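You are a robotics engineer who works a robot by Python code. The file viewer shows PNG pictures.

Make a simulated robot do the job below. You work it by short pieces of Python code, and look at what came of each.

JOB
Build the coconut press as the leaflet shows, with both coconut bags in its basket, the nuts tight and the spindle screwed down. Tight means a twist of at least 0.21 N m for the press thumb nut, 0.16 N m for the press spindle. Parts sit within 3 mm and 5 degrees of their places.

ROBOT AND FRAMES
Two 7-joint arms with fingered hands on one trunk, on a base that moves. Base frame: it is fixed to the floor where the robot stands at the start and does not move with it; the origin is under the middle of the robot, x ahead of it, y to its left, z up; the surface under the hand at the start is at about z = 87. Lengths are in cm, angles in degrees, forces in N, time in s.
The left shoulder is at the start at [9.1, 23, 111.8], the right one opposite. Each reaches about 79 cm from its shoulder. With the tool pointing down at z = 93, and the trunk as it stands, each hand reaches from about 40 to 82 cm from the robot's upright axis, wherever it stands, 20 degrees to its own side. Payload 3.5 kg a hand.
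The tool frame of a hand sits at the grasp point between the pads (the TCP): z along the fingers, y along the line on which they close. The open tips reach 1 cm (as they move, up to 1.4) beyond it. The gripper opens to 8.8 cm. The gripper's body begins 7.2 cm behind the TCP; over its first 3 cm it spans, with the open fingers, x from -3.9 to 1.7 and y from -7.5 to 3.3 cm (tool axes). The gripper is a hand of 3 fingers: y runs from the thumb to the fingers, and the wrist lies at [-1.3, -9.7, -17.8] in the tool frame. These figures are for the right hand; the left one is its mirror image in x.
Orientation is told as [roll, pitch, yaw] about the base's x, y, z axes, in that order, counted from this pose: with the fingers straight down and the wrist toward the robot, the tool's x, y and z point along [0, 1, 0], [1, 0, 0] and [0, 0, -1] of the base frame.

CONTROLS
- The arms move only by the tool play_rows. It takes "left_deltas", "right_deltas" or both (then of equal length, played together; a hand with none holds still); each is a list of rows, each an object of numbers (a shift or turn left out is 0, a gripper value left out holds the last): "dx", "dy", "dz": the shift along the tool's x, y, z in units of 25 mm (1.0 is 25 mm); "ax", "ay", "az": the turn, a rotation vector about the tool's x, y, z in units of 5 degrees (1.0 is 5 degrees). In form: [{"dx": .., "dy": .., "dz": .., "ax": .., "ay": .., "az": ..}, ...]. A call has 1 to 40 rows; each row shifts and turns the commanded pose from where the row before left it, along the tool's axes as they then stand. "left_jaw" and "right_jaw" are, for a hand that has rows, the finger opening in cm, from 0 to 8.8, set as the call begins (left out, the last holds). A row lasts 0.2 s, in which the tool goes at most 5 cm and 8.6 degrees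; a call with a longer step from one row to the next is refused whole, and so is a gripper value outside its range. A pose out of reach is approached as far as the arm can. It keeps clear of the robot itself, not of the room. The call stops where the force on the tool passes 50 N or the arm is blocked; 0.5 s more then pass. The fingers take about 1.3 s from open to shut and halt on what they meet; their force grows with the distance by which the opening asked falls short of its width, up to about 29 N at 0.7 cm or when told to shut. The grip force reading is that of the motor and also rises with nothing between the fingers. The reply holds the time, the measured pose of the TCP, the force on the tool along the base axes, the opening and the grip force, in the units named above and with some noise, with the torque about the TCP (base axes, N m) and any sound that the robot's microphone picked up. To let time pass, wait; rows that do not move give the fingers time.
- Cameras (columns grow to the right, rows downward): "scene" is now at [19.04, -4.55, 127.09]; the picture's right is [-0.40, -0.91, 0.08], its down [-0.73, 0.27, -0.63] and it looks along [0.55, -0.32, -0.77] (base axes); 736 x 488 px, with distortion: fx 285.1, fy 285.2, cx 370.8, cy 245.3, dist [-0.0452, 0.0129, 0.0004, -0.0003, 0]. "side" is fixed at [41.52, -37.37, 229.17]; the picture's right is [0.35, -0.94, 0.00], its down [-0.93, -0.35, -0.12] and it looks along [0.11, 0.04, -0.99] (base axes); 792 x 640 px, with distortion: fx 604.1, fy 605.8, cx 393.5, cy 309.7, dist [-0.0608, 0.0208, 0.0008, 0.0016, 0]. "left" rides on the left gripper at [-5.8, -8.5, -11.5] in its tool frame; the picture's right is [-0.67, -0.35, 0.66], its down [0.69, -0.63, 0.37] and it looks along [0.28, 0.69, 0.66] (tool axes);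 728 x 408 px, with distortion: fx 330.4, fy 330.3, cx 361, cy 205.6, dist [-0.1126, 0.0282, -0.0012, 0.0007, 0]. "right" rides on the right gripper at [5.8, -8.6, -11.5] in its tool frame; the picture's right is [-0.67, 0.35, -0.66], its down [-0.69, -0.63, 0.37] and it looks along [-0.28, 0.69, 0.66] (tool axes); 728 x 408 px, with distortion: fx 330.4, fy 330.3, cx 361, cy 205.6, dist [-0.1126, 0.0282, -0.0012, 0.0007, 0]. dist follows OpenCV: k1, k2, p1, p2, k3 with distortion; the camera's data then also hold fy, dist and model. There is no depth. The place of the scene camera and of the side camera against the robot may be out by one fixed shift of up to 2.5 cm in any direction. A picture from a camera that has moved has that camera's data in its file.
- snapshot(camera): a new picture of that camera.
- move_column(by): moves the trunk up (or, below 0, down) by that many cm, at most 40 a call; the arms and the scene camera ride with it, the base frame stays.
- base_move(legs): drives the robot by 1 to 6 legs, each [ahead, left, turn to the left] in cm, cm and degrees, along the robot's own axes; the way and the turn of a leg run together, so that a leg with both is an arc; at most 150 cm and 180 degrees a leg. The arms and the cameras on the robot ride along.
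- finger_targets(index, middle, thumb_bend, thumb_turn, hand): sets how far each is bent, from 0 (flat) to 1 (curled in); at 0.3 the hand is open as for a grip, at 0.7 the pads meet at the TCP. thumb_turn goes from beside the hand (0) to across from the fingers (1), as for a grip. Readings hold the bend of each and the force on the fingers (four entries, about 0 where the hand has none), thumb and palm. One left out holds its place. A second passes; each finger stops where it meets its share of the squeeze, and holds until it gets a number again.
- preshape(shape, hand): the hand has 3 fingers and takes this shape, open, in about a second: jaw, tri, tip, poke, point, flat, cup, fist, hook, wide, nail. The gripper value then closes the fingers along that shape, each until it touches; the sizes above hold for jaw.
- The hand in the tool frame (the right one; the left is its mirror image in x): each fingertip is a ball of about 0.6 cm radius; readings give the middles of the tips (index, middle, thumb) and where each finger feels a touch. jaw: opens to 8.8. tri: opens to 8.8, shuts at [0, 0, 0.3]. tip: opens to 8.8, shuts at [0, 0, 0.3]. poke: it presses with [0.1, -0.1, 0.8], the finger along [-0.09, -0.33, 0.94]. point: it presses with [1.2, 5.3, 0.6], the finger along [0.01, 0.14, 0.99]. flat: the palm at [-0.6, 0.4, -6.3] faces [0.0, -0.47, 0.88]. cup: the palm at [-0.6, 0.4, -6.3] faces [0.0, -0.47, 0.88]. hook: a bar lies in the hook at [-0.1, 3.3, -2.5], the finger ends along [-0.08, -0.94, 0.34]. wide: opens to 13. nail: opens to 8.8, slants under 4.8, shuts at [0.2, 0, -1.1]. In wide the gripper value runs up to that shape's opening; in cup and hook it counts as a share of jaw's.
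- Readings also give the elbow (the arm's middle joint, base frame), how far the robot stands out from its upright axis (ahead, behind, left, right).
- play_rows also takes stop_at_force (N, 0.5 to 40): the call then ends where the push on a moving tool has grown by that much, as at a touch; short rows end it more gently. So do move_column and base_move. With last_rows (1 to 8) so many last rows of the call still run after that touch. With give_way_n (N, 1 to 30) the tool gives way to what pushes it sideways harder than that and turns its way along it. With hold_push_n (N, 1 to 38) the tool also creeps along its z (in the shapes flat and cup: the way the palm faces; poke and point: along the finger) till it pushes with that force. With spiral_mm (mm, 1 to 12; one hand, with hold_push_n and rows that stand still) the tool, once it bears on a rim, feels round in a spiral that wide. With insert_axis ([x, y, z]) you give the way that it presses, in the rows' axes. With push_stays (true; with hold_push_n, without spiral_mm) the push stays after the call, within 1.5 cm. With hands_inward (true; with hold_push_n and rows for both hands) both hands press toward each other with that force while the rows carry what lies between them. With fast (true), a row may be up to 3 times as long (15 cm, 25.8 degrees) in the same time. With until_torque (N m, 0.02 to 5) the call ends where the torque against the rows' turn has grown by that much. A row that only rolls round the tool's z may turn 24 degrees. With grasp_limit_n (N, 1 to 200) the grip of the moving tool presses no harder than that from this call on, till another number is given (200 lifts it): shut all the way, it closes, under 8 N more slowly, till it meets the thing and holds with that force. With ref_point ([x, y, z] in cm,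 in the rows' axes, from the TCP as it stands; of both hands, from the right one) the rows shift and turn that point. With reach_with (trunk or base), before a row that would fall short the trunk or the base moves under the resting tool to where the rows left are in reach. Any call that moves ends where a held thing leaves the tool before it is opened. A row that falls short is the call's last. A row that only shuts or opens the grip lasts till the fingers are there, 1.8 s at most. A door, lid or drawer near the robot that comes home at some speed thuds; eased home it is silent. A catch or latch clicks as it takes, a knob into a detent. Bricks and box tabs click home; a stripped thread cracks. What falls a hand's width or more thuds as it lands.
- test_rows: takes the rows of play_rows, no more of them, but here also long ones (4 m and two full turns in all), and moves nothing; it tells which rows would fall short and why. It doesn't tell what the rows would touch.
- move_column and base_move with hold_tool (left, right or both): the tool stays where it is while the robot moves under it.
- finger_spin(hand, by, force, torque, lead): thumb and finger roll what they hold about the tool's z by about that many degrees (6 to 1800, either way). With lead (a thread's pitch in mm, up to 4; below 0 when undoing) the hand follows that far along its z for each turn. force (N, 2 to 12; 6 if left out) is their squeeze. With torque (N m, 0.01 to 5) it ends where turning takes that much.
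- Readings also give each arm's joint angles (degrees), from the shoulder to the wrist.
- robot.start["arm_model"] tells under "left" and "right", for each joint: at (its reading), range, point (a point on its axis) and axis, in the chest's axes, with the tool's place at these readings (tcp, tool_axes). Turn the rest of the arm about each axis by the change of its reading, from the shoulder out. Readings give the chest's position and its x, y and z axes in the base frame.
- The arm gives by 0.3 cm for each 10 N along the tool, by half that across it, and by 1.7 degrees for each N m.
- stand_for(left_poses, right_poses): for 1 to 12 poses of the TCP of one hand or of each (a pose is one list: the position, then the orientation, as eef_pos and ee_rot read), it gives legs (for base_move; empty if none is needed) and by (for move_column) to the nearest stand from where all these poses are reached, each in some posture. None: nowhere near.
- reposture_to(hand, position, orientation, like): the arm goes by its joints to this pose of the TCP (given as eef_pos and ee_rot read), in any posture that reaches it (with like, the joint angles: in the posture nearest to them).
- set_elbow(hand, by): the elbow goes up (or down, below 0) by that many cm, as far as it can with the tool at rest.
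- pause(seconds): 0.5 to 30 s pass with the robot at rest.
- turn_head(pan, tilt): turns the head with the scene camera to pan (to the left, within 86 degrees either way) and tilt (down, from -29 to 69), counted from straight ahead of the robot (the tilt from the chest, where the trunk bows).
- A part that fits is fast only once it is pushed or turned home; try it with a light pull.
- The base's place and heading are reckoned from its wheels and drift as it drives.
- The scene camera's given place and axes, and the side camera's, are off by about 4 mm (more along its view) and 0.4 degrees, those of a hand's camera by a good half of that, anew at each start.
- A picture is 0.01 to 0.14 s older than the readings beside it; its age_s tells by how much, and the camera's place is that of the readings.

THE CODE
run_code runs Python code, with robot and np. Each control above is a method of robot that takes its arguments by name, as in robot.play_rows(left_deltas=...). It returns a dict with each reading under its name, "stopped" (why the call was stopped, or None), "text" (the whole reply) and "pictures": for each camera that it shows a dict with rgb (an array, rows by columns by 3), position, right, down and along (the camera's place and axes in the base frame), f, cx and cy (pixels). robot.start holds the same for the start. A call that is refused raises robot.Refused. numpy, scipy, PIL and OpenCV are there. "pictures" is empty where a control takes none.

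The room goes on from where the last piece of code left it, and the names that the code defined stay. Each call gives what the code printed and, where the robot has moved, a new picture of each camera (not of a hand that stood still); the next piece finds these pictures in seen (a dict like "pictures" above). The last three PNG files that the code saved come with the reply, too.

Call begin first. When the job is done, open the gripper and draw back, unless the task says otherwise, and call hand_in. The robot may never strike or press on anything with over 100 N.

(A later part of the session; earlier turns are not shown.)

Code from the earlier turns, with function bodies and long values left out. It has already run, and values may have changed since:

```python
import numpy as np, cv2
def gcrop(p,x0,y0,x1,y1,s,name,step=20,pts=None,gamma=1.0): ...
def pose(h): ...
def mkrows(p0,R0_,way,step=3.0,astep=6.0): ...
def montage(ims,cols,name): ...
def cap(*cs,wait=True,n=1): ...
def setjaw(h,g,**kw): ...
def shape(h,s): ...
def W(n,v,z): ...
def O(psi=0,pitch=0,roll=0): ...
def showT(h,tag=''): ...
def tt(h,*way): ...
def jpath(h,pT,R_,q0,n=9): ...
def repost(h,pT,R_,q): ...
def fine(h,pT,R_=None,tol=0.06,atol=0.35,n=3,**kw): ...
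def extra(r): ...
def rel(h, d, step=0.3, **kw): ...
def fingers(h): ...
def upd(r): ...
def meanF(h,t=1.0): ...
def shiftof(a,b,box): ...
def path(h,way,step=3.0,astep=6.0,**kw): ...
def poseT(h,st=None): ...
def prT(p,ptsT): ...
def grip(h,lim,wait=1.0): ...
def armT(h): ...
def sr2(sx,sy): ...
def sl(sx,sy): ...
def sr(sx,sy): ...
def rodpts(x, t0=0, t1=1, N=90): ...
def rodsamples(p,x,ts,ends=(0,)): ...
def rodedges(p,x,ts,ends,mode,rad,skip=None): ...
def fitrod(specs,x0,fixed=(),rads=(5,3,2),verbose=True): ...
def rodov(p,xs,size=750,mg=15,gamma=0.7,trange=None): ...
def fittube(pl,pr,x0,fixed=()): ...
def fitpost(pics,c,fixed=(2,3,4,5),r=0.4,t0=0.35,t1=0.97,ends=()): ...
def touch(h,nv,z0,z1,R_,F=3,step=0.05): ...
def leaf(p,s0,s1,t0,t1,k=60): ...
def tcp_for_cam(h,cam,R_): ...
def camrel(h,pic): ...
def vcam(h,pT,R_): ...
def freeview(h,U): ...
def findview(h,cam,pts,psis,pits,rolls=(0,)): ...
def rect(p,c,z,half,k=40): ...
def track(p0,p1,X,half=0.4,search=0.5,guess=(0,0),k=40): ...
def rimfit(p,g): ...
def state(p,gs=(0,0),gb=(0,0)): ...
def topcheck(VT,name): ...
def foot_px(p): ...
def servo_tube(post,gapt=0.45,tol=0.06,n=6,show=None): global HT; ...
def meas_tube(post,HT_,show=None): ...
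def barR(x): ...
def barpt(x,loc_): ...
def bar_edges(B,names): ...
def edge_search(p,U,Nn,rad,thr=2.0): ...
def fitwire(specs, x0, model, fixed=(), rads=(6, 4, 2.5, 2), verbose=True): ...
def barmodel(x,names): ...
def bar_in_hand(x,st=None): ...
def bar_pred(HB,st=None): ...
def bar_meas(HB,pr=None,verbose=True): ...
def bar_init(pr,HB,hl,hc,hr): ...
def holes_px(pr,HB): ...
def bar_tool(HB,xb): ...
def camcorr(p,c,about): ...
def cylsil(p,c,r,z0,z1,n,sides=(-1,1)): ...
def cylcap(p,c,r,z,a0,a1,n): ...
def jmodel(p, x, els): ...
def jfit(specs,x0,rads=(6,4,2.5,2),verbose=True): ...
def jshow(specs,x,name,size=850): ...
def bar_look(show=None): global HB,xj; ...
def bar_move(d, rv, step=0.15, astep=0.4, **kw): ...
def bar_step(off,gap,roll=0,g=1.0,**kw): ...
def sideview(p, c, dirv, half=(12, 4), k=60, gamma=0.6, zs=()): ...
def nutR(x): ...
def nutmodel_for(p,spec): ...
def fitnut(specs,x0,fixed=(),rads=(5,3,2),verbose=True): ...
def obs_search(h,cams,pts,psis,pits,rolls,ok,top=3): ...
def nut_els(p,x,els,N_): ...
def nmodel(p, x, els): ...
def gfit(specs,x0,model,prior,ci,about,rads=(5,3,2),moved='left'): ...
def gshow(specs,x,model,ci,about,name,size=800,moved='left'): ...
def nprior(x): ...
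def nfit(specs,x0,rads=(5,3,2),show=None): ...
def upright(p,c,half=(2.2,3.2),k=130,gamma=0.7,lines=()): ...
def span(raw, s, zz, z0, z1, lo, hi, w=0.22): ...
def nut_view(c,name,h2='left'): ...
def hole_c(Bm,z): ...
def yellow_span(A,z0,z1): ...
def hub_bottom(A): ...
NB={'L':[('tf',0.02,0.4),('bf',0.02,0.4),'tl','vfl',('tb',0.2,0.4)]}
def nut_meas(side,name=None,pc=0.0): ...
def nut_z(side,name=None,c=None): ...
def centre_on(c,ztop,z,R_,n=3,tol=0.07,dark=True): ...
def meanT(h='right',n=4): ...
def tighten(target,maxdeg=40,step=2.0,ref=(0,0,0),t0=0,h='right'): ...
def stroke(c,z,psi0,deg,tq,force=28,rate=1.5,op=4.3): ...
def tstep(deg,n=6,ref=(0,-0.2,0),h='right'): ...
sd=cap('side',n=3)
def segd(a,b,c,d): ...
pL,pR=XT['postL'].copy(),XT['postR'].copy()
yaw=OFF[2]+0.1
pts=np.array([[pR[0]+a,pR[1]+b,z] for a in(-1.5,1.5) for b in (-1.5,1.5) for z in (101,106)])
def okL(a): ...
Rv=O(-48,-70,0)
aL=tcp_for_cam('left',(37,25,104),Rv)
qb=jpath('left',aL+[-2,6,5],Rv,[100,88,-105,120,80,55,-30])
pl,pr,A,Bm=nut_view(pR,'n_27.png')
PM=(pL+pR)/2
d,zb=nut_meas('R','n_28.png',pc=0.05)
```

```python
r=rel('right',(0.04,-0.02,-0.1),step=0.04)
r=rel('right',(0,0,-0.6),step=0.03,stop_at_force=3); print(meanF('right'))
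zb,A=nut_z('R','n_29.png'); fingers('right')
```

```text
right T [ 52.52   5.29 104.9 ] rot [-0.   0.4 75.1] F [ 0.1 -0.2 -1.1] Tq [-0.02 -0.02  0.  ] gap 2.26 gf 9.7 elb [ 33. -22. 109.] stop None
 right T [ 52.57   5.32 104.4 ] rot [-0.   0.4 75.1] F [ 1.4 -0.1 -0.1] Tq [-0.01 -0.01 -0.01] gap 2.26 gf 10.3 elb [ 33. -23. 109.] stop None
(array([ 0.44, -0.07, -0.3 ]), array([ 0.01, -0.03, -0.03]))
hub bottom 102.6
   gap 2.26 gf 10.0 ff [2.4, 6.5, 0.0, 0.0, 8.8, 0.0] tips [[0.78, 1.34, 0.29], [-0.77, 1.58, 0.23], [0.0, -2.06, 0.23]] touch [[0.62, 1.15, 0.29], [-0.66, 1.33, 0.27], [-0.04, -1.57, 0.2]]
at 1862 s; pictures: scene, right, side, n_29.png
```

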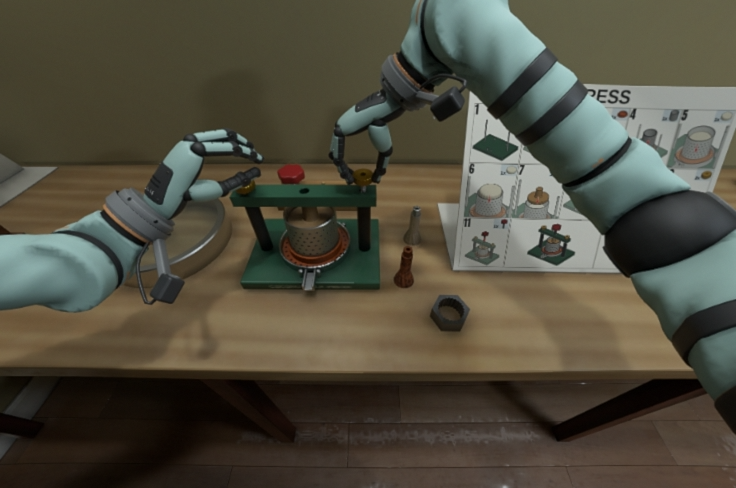

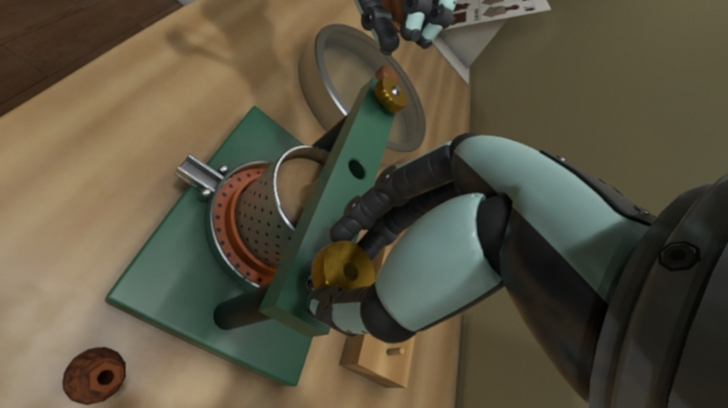

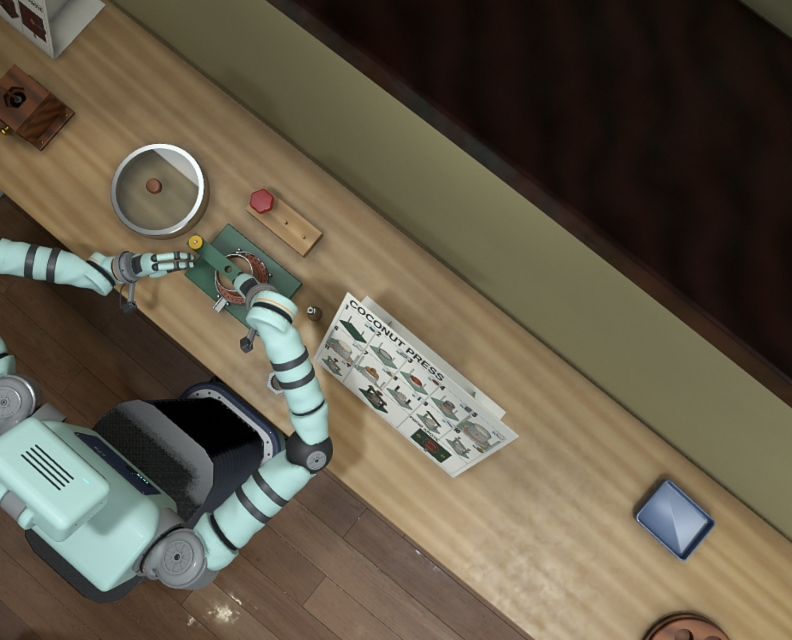

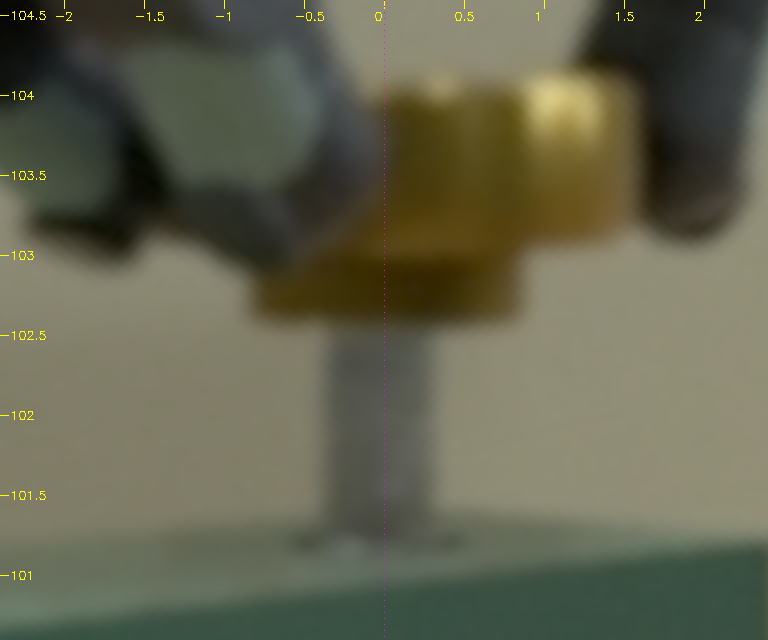

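```python
r=rel('right',(0.04,0,-1.15),step=0.04,stop_at_force=3.5); F,Tq=meanT(n=3); print(F.round(1))
zb,A=nut_z('R')
if zb<101.85 and np.linalg.norm(F[:2])<4:
    r=upd(robot.play_rows(right_deltas=[dict(az=0.6)]*20,ref_point=[-0.05,-0.17,0],hold_push_n=2.5,until_torque=0.15)); extra(r); showT('right'); print(meanT(n=3))
    zb,A=nut_z('R','n_30.png'); fingers('right')
```

```text
>> stopped in row 27 (right hand): the force on the tool changed by as much as was asked; the commanded pose now lies on the row's line, as far along as the tool got
 right T [ 52.6    5.26 103.55] rot [ 0.   0.2 75.1] F [2.2 0.1 0.7] Tq [ 0.04  0.   -0.02] gap 2.14 gf 9.8 elb [ 33. -22. 108.] stop stopped in row 27 (right hand): the force on the tool changed by as much as was asked; the commanded pose now lies on the row's line, as far along as the tool got
[ 2.7 -0.2  0.6]
hub bottom 101.74
 right T [ 52.85   5.32 103.51] rot [-0.1 -0.  15.2] F [ 5.9  3.5 -0.2] Tq [-0.01 -0.08  0.07] gap 2.21 gf 9.4 elb [ 33. -24. 113.] stop None
(array([5.63, 3.68, 0.67]), array([ 0.03, -0.04,  0.01]))
hub bottom 101.83
   gap 2.22 gf 9.7 ff [5.5, 8.2, 0.0, 0.0, 7.1, 0.1] tips [[0.82, 1.57, 0.42], [-0.78, 1.75, 0.37], [0.14, -1.73, 0.22]] touch [[0.57, 1.26, 0.38], [-0.72, 1.46, 0.45], [0.07, -1.42, 0.19]]
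at 1877 s; pictures: scene, right, side, n_30.png
```

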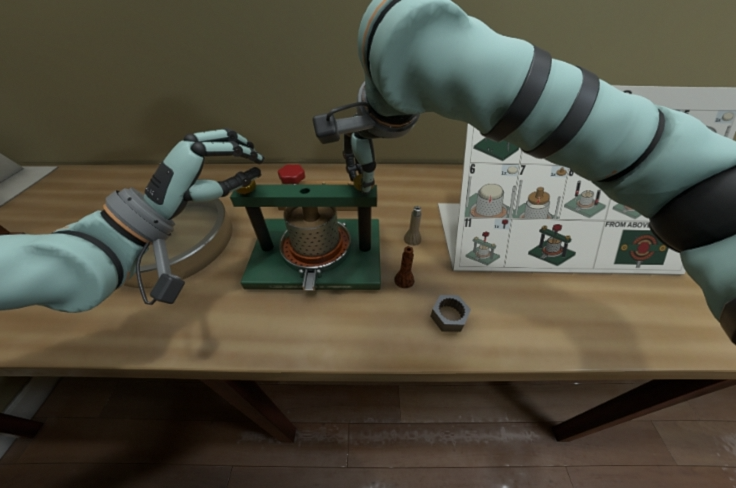

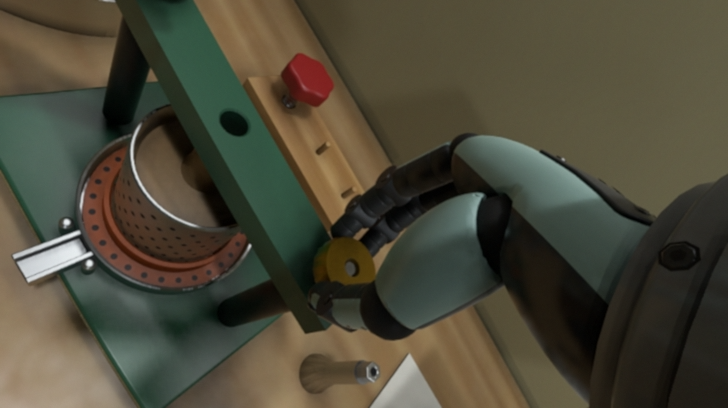

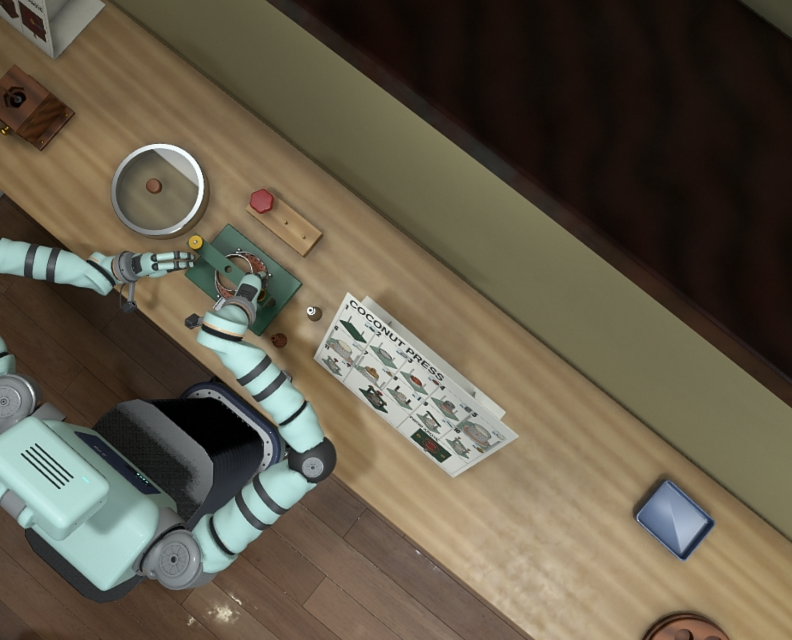

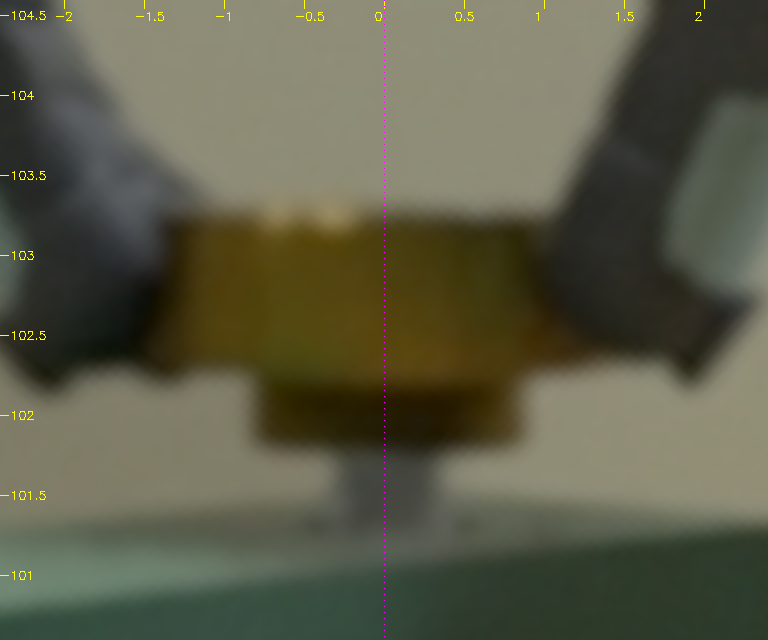

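```python
setjaw('right',4.6); upd(robot.pause(seconds=0.8)); fingers('right')
rel('right',(0,0,2.5),step=0.5)
path('right',[((pR[0],pR[1]+0.1,105.8),O(22))],step=1,astep=4)
shape('right','tip'); setjaw('right',4.2)
x,pr=centre_on((pR[0],pR[1]+0.1),103.5,103.35,O(22))
d=x[:3]-poseT('right')[0]
if np.linalg.norm(d[:2])<0.6:
    rel('right',(d[0]*0.8,d[1]*0.8,0),step=0.08)
    zb0,A0=nut_z('R')
    r=upd(robot.finger_spin(hand='right',by=360,force=6,torque=0.08,lead=1.75)); extra(r); showT('right'); fingers('right')
    zb,A=nut_z('R'); montage([A0[0],A[0]],2,'n_31.png')
```

```text
gap 4.5 gf 0.2 ff [0.0, 0.0, 0.1, 0.0, 0.0, 0.0] tips [[0.71, 2.95, 0.36], [-0.71, 2.97, 0.29], [0.09, -2.87, 0.15]] touch None
 right T [ 52.55   5.2  105.86] rot [-0.1  0.1 15.2] F [-0.5 -0.6  0.3] Tq [-0.02  0.03  0.01] gap 4.5 gf 0.0 elb [ 33. -24. 114.] stop None
 right T [ 53.1    5.24 105.73] rot [ 0.  -0.3 21.6] F [0.  0.2 0.1] Tq [-0.02  0.02  0.01] gap 4.5 gf 0.0 elb [ 33. -24. 113.] stop None
 right T [ 52.84   5.21 103.35] rot [-0.2 -0.1 22. ] F [ 0.2 -0.   0. ] Tq [-0.03  0.01 -0.03] gap 4.11 gf 0.0 elb [ 33. -24. 112.] stop None
wire [ 52.99   5.01 103.53   0.     0.  ] [26] med 0.12
  nut-tcp [ 0.23 -0.26  0.18]
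 right T [ 53.07   5.15 103.38] rot [-0.2 -0.1 22. ] F [-0.4 -0.3  0.2] Tq [0.01 0.04 0.02] gap 4.11 gf 0.1 elb [ 33. -24. 112.] stop None
hub bottom 101.83
  >> fingers rolled: 361.0 | strokes: 11
 right T [ 52.95   5.07 103.27] rot [-0.2 -0.1 22. ] F [-0.1  0.4  0.3] Tq [0.   0.03 0.  ] gap 3.14 gf 0.0 elb [ 33. -24. 112.] stop None
   gap 3.14 gf 0.0 ff [0.0, 0.1, 0.0, 0.0, 0.0, 0.0] tips [[0.45, 2.21, 0.39], [-0.68, -0.19, -4.27], [-0.41, -2.45, 0.31]] touch None
hub bottom 101.67
at 1914 s; pictures: scene, right, side, n_31.png
```

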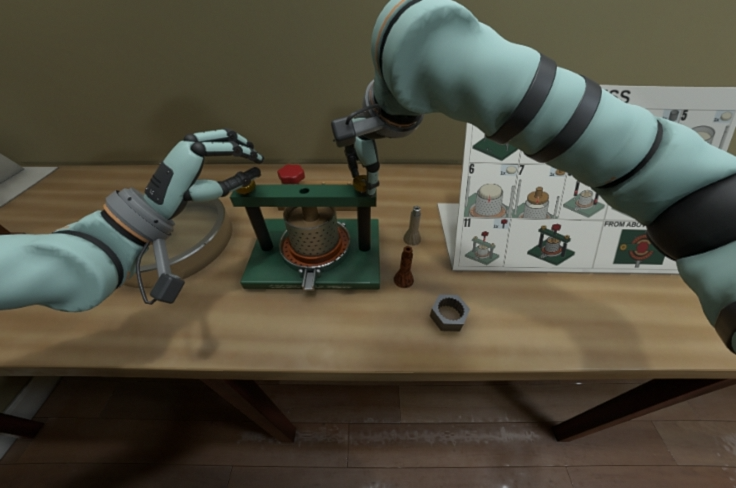

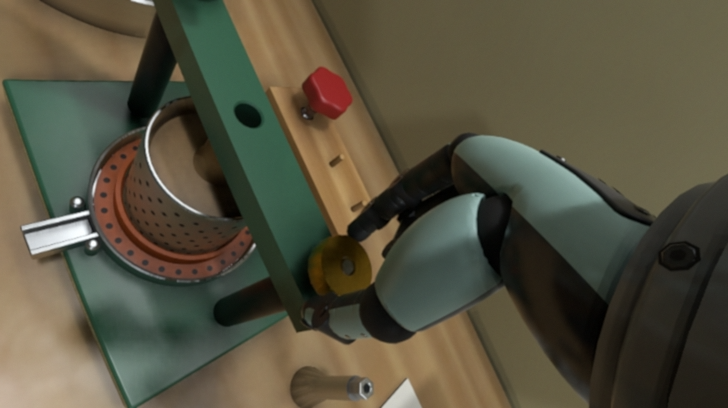

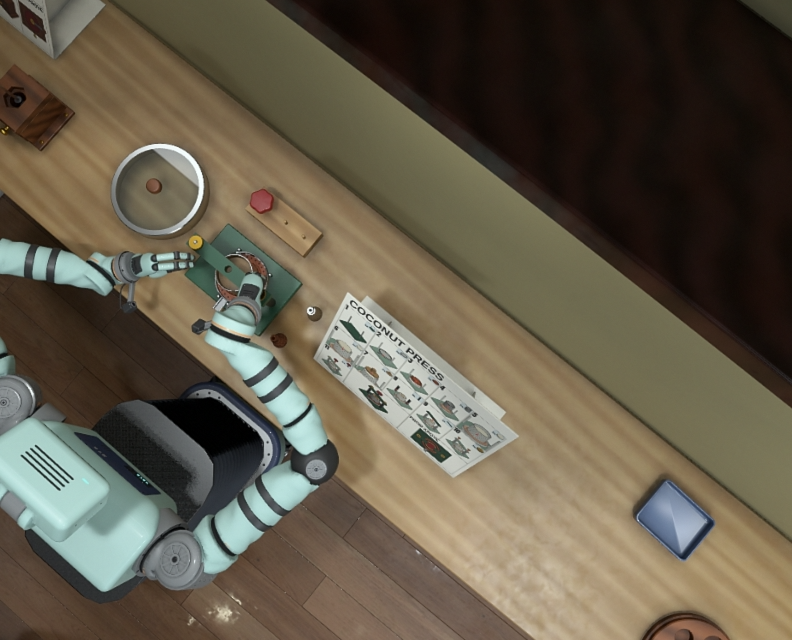

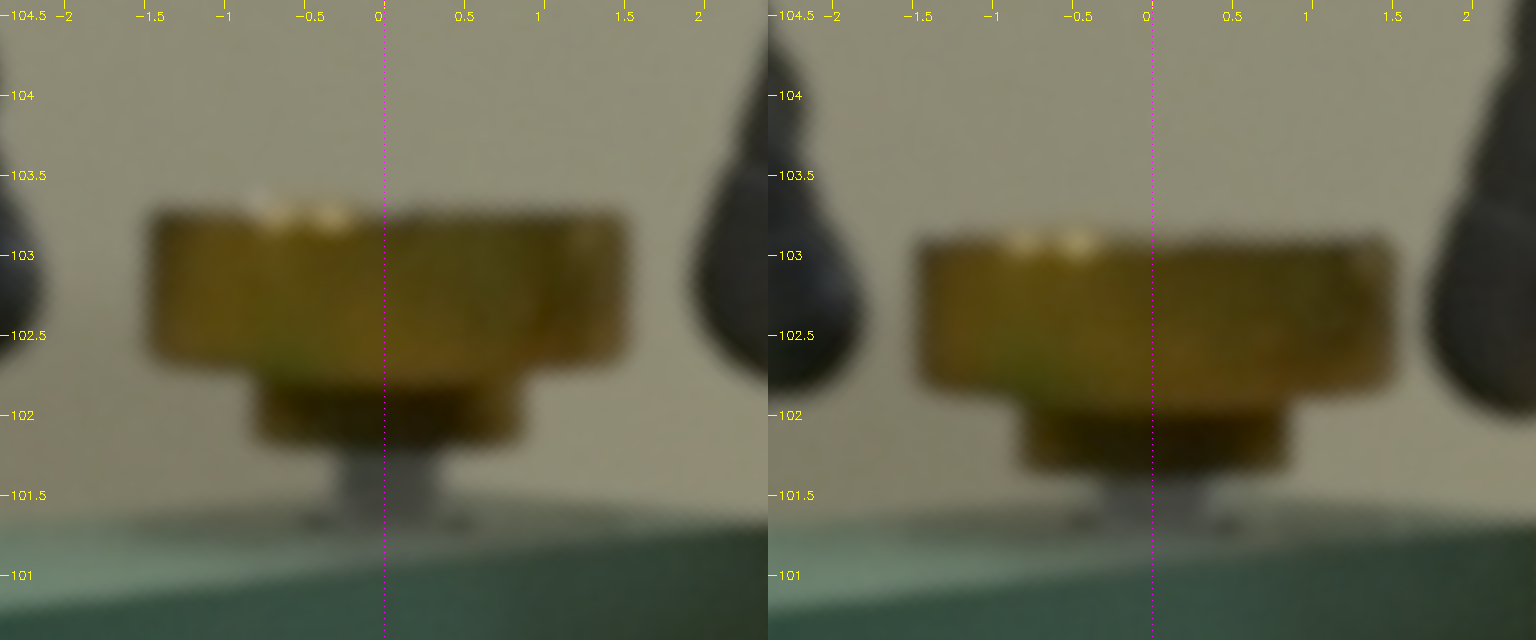

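```python
r=upd(robot.finger_spin(hand='right',by=900,force=6,torque=0.08,lead=1.7)); extra(r); showT('right'); fingers('right')
zb,A=nut_z('R','n_32.png')
```

```text
>> fingers rolled: 729.0 | strokes: 19 | stopped: the twist at the wrist rose to the torque asked for
 right T [ 53.14   5.08 102.91] rot [-0.2 -0.1 22. ] F [-0.1  0.3  0.1] Tq [ 0.03 -0.03  0.04] gap 3.43 gf 0.1 elb [ 33. -24. 111.] stop the twist at the wrist rose to the torque asked for
   gap 3.43 gf 0.1 ff [0.0, 0.0, 0.0, 0.0, 0.1, 0.1] tips [[-0.02, 2.34, 0.27], [-0.66, -0.22, -4.33], [0.16, -2.43, 0.3]] touch None
hub bottom 101.31
at 1954 s; pictures: scene, right, side, n_32.png
```

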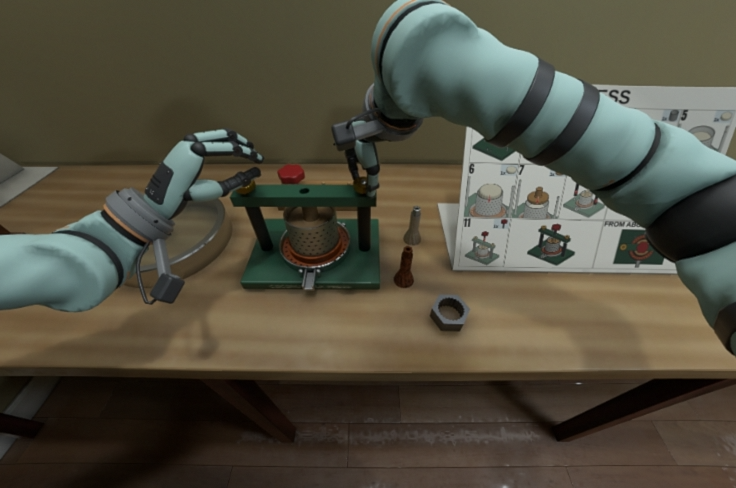

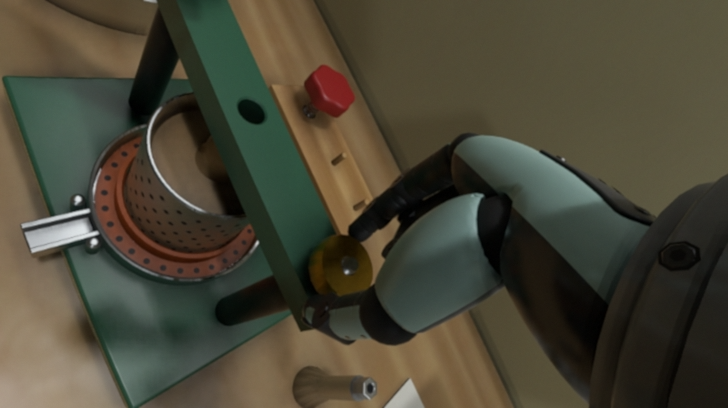

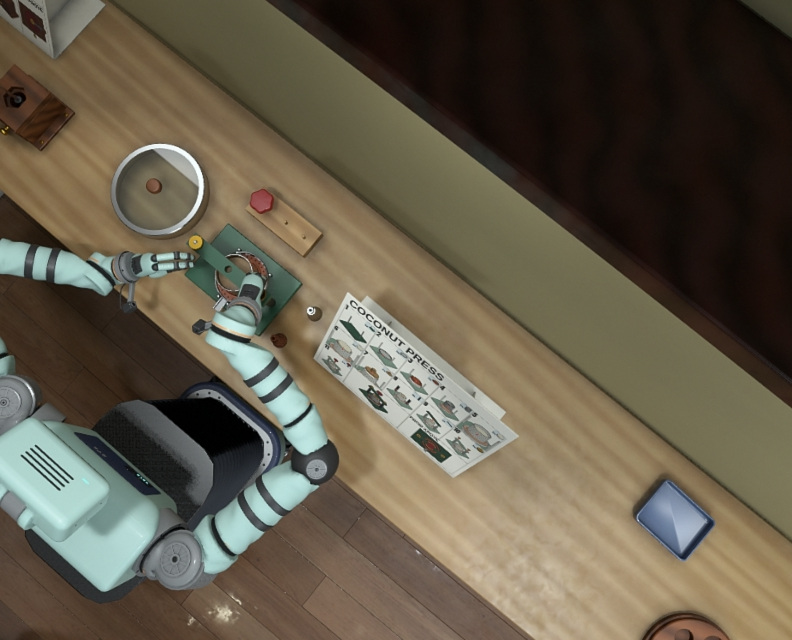

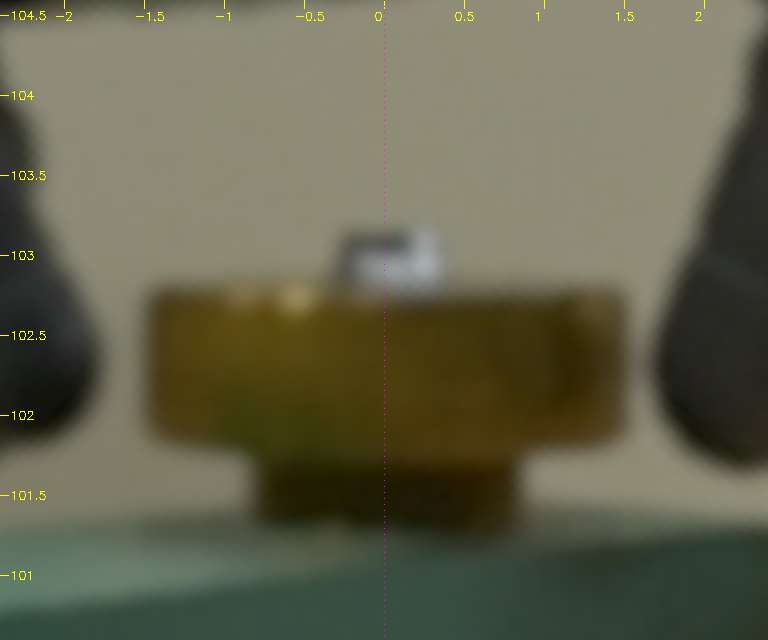

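```python
def tight_loop(c,z,psi0,target,force=28,op=4.3,maxdeg=36,ref=(0,-0.1,0),step=3.0):
    setjaw('right',op); upd(robot.pause(seconds=0.6))
    fine('right',(c[0],c[1],z),O(psi0),step=0.5,astep=4,tol=0.1,n=2,stop_at_force=8)
    F,T0s=meanT(n=6); print(' zero',F.round(1),T0s.round(3))
    grip('right',force); a=0; m=0
    while a<maxdeg:
        F=meanT(n=2)[0]
        if np.linalg.norm(F[:2])>3.5:
            dd=F[:2]*0.025; r=upd(robot.play_rows(right_deltas=mkrows(*pose('right'),[(pose('right')[0]+W(dd[0],dd[1],0),None)])))
        s=step if m<target-0.09 else step/2
        m=tstep(s,n=5,ref=ref)-T0s[2]; a+=s
        if m>=target: return True
    return False
setjaw('right',4.4); rel('right',(0,0,2.5),step=0.5)
shape('right','tri'); setjaw('right',4.3)
cR=np.array([52.95,5.12])
path('right',[((*cR,105.3),O(48))],step=1,astep=4)
ok=tight_loop(cR,102.95,48,0.275); print(ok); fingers('right')
zb,A=nut_z('R','n_33.png')
```

```text
right T [ 53.17   5.   105.26] rot [-0.2 -0.1 22. ] F [0.7 0.3 0.5] Tq [-0.02  0.02 -0.03] gap 4.23 gf 0.1 elb [ 33. -24. 113.] stop None
 right T [ 52.85   5.14 105.54] rot [ 0.2 -0.2 47.9] F [ 0.1 -0.1 -0.1] Tq [0.04 0.   0.01] gap 4.24 gf 0.0 elb [ 32. -24. 111.] stop None
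 right T [ 52.89   5.04 102.75] rot [-0.3  0.1 48. ] F [-0.4  0.2  0.6] Tq [-0.02  0.05  0.01] gap 4.24 gf 0.0 elb [ 32. -25. 109.] stop None
 zero [-0.  -0.1  0.2] [ 0. -0.  0.]
 right T [ 52.74   5.28 102.78] rot [-0.3  0.1 48.1] F [-3.3  0.9  0.3] Tq [ 0.03 -0.01 -0.02] gap 1.79 gf 28.1 elb [ 32. -25. 108.] stop None
   gap 1.79 gf 28.1 ff [10.9, 13.2, 0.1, 0.0, 25.3, 0.0] tips [[0.88, 1.42, 0.27], [-0.77, 1.67, 0.33], [0.11, -1.83, 0.27]] touch [[0.68, 1.09, 0.36], [-0.7, 1.47, 0.28], [-0.01, -1.43, 0.18]]
+3.0 yaw 45.2 [0.15 0.16 0.12 0.11 0.11 0.15] mean 0.133 F [-2.3  5.2 -0.2] []
+3.0 yaw 42.2 [0.12 0.11 0.14 0.13 0.15 0.13] mean 0.130 F [-2.8  1.7 -0.1] []
+3.0 yaw 39.5 [0.17 0.19 0.13 0.17 0.16 0.12] mean 0.157 F [-0.9  2.4  0.1] []
+3.0 yaw 36.3 [0.2  0.15 0.16 0.16 0.14 0.16] mean 0.162 F [-0.8  3.2  0.1] []
+3.0 yaw 33.3 [0.09 0.07 0.09 0.06 0.1  0.06] mean 0.078 F [-3.3  2.9  0.3] []
+3.0 yaw 30.4 [0.13 0.12 0.06 0.15 0.16 0.13] mean 0.125 F [ 9.5 18.8  1.1] []
+3.0 yaw 27.1 [0.17 0.18 0.16 0.19 0.18 0.19] mean 0.178 F [ 9.4 16.2  1.2] []
+3.0 yaw 24.3 [0.07 0.11 0.1  0.13 0.08 0.08] mean 0.095 F [ 7.1  6.6 -0.6] []
+3.0 yaw 21.2 [0.04 0.08 0.04 0.09 0.06 0.05] mean 0.060 F [ 5.5  3.9 -0.7] []
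+3.0 yaw 18.3 [0.05 0.03 0.04 0.03 0.07 0.05] mean 0.045 F [ 3.8  3.8 -0.9] []
+3.0 yaw 15.2 [0.03 0.   0.08 0.   0.04 0.05] mean 0.033 F [ 3.6  3.  -1.4] []
+3.0 yaw 11.9 [0.02 0.05 0.03 0.03 0.09 0.05] mean 0.045 F [ 3.2  0.9 -1.1] []
False
   gap 0.0 gf 27.8 ff [0.1, 0.0, 0.0, 0.0, 0.0, 0.0] tips [[0.61, -0.21, 0.26], [-0.72, 0.36, 0.3], [0.07, 1.01, -0.41]] touch None
hub bottom 101.31
at 2026 s; pictures: scene, right, side, n_33.png
```

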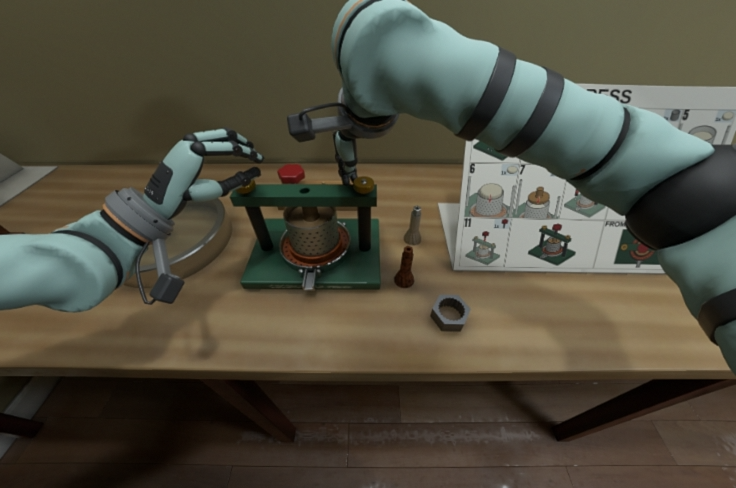

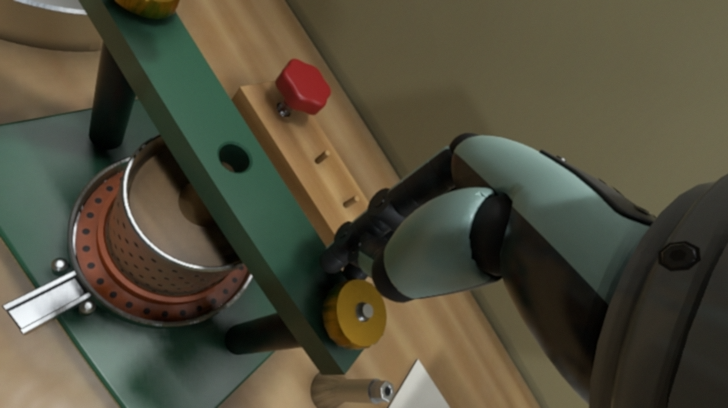

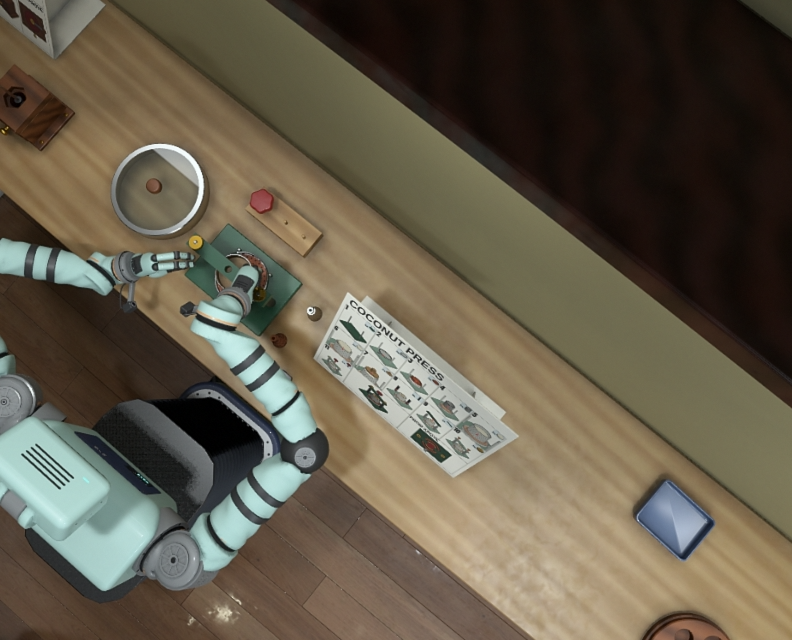

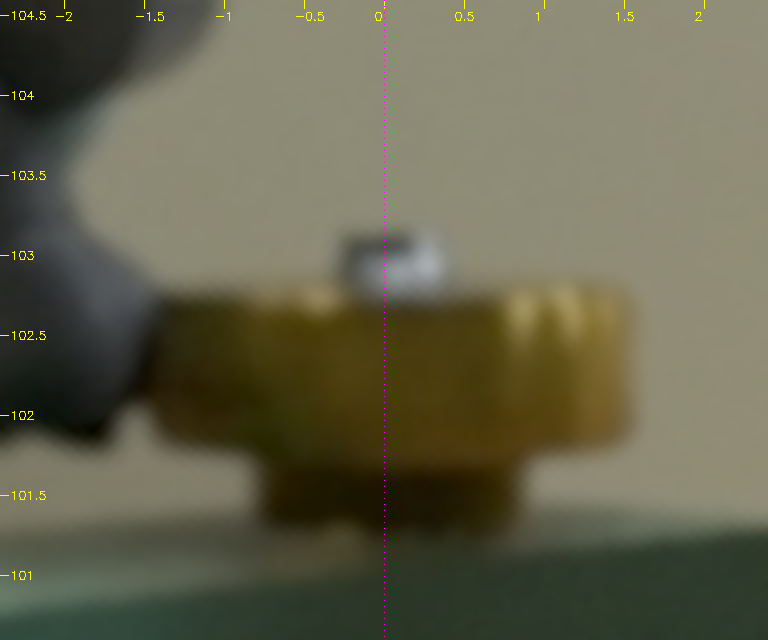

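```python
showT('right')
rel('right',(0,0.3,3.5),step=0.4,stop_at_force=8)
setjaw('right',4.3); fingers('right')
sd2=cap('side',n=4); 
for nm,box in [('plate',(185,255,215,290)),('plateback',(215,222,245,250)),('nutL',(185,232,207,252)),('spout',(208,296,232,316)),('lid',(140,172,168,200)),('brown',(268,330,292,352))]:
    print(nm,shiftof(sd,sd2,box))
montage([gcrop(sd,170,205,330,350,5,None),gcrop(sd2,170,205,330,350,5,None)],2,'n_34.png')
```

```text
right T [ 53.92   7.01 102.98] rot [ 0.3  0.  11.9] F [ 2.7  1.  -1.1] Tq [-0.01  0.01  0.04] gap 0.0 gf 27.9 elb [ 33. -22. 113.] stop None
 right T [ 53.81   7.29 106.47] rot [ 0.1  0.1 11.9] F [-0.5  0.  -1. ] Tq [-0.01 -0.01  0.03] gap 0.0 gf 28.0 elb [ 33. -21. 115.] stop None
   gap 4.15 gf 0.2 ff [0.0, 0.1, 0.1, 0.0, 0.0, 0.0] tips [[0.72, 2.68, 0.31], [-0.71, 2.71, 0.3], [0.02, -2.78, 0.27]] touch None
plate (array([-0.19, -0.64], dtype=float32), 0.622)
plateback (array([0.11, 0.13], dtype=float32), 0.977)
nutL (array([-0.06,  0.12], dtype=float32), 0.948)
spout None
lid (array([0.16, 0.03], dtype=float32), 0.814)
brown (array([ 0.01, -0.25], dtype=float32), 0.828)
at 2030 s; pictures: scene, right, side, n_34.png
```

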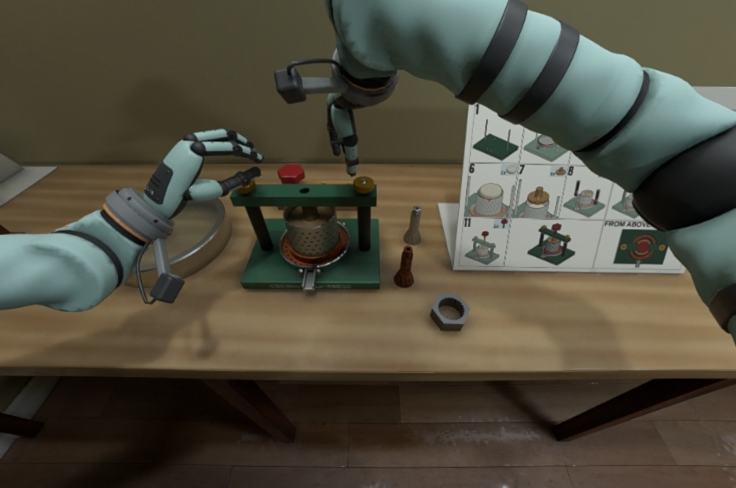

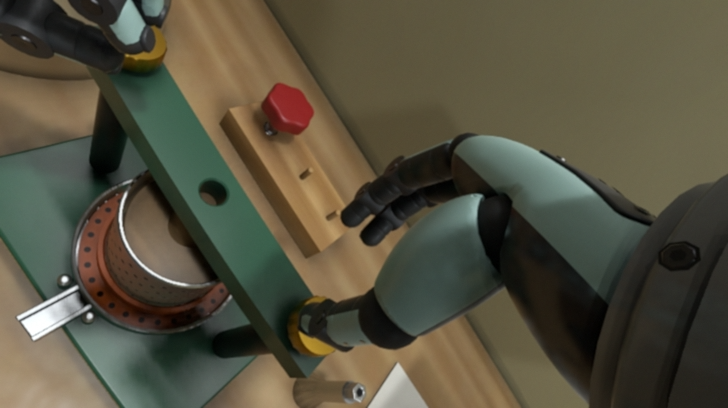

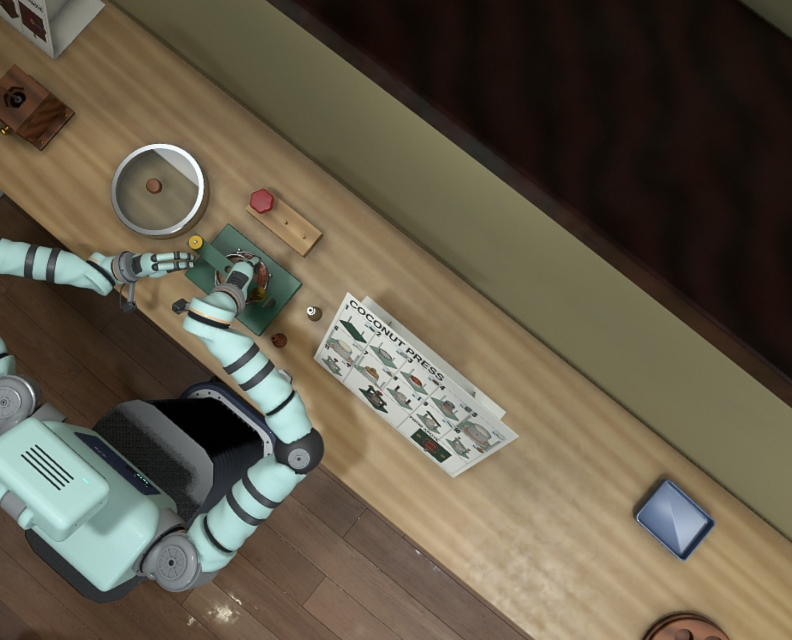

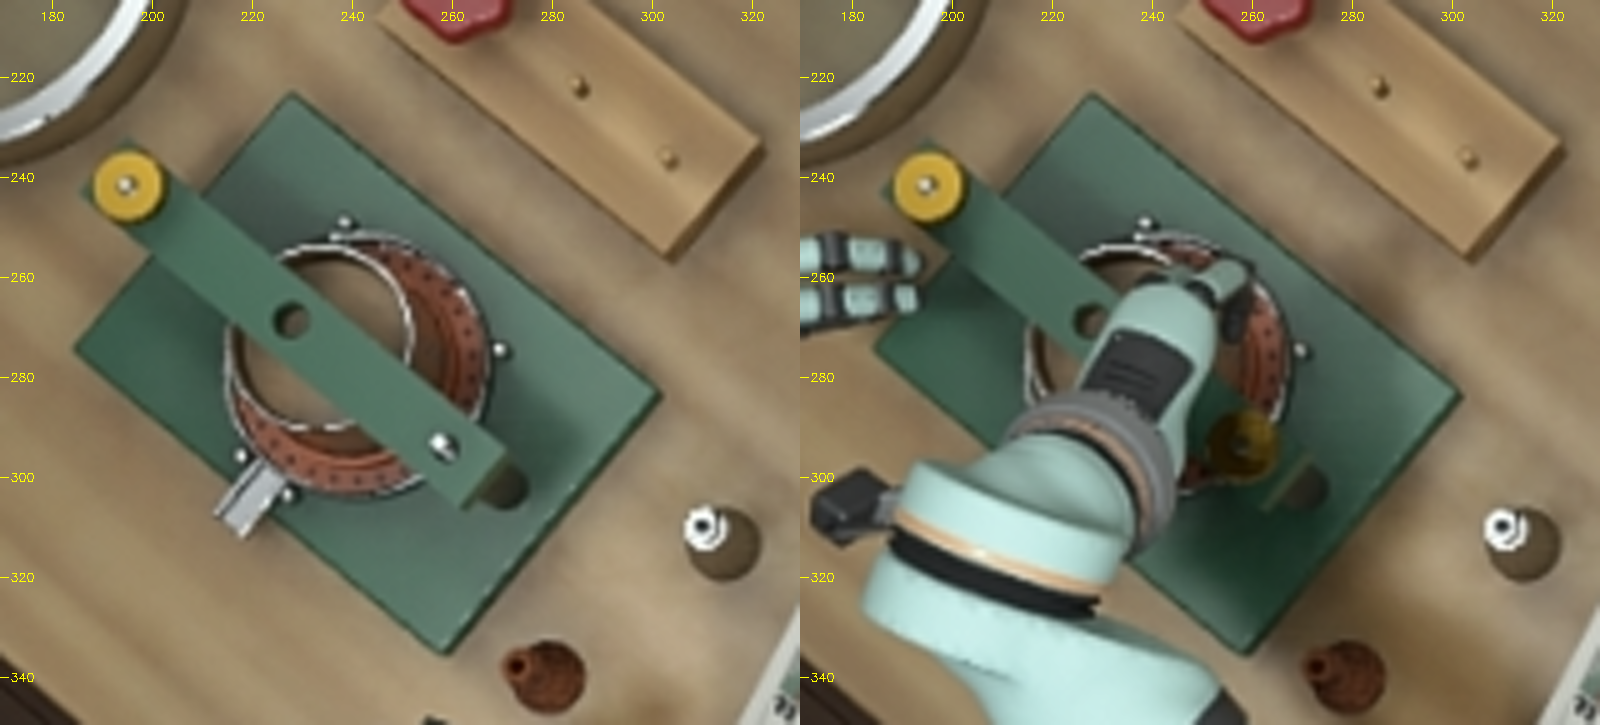

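```python
shape('right','tip'); setjaw('right',4.2)
path('right',[((*cR,105.6),O(35))],step=1,astep=4)
def centre2(c,ztop,z,R_,n=3,tol=0.09,spec=[('top',-30,200)]):
    fine('right',(c[0],c[1],z),R_,step=0.4,tol=0.1,n=2,stop_at_force=6)
    for k in range(n):
        pr=cap('right',n=3)
        x=fitnut([(pr,spec)],[c[0],c[1],ztop,0,0],fixed=(3,4),rads=(5,3,2),verbose=False)
        x2=fitnut([(pr,spec)],[c[0],c[1],ztop,0,0],fixed=(2,3,4),rads=(5,3,2),verbose=False)
        d=(x[:3]+x2[:3])/2-poseT('right',pr['st'])[0]; print('  nut',x[:3].round(2),x2[:2].round(2),'nut-tcp',d.round(2))
        if np.linalg.norm(d[:2])<tol or np.linalg.norm(d[:2])>0.7 or k==n-1: break
        rel('right',(d[0]*0.7,d[1]*0.7,0),step=0.08)
    return d
d=centre2(cR,103.03,102.9,O(35))
if np.linalg.norm(d[:2])<0.2:
    r=upd(robot.finger_spin(hand='right',by=90,force=12,torque=0.27)); extra(r); showT('right'); fingers('right')
zb,A=nut_z('R','n_35.png')
```

```text
right T [ 52.94   4.98 105.69] rot [ 0.1 -0.6 35.3] F [-0.4 -0.   0.3] Tq [-0.01  0.03  0.01] gap 4.08 gf 0.0 elb [ 32. -24. 112.] stop None
 right T [ 52.92   5.08 102.92] rot [ 0.1  0.1 34.8] F [-0.1  0.3  0. ] Tq [ 0.06 -0.01 -0.01] gap 4.08 gf 0.1 elb [ 32. -25. 110.] stop None
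  nut [ 52.15   4.98 103.87] [53.03  5.04] nut-tcp [-0.34 -0.07  0.53]
 right T [ 52.65   4.97 102.96] rot [ 0.1  0.1 34.8] F [ 0.7  0.3 -0.4] Tq [-0.01 -0.    0.01] gap 4.08 gf 0.0 elb [ 33. -25. 110.] stop None
  nut [ 53.1    5.01 102.95] [53.03  4.99] nut-tcp [0.42 0.03 0.02]
 right T [ 52.95   4.96 102.89] rot [ 0.1  0.1 34.8] F [-1.  -0.6  0.5] Tq [ 0.   -0.04  0.03] gap 4.08 gf 0.1 elb [ 33. -25. 110.] stop None
  nut [ 53.02   5.01 102.98] [52.98  5.  ] nut-tcp [0.05 0.05 0.12]
  >> fingers rolled: 75.0 | strokes: 4 | stopped: the twist at the wrist rose to the torque asked for
 right T [ 52.91   4.96 103.06] rot [ 0.2 -0.1 34.3] F [-0.5 -1.   0. ] Tq [-0.01  0.03  0.02] gap 4.86 gf 0.1 elb [ 32. -25. 110.] stop the twist at the wrist rose to the torque asked for
   gap 4.86 gf 0.1 ff [0.1, 0.0, 0.0, 0.1, 0.0, 0.0] tips [[-0.05, 2.96, 0.32], [-0.72, -0.32, -3.98], [-0.01, -3.07, 0.2]] touch None
hub bottom 101.32
at 2065 s; pictures: scene, right, side, n_35.png
```

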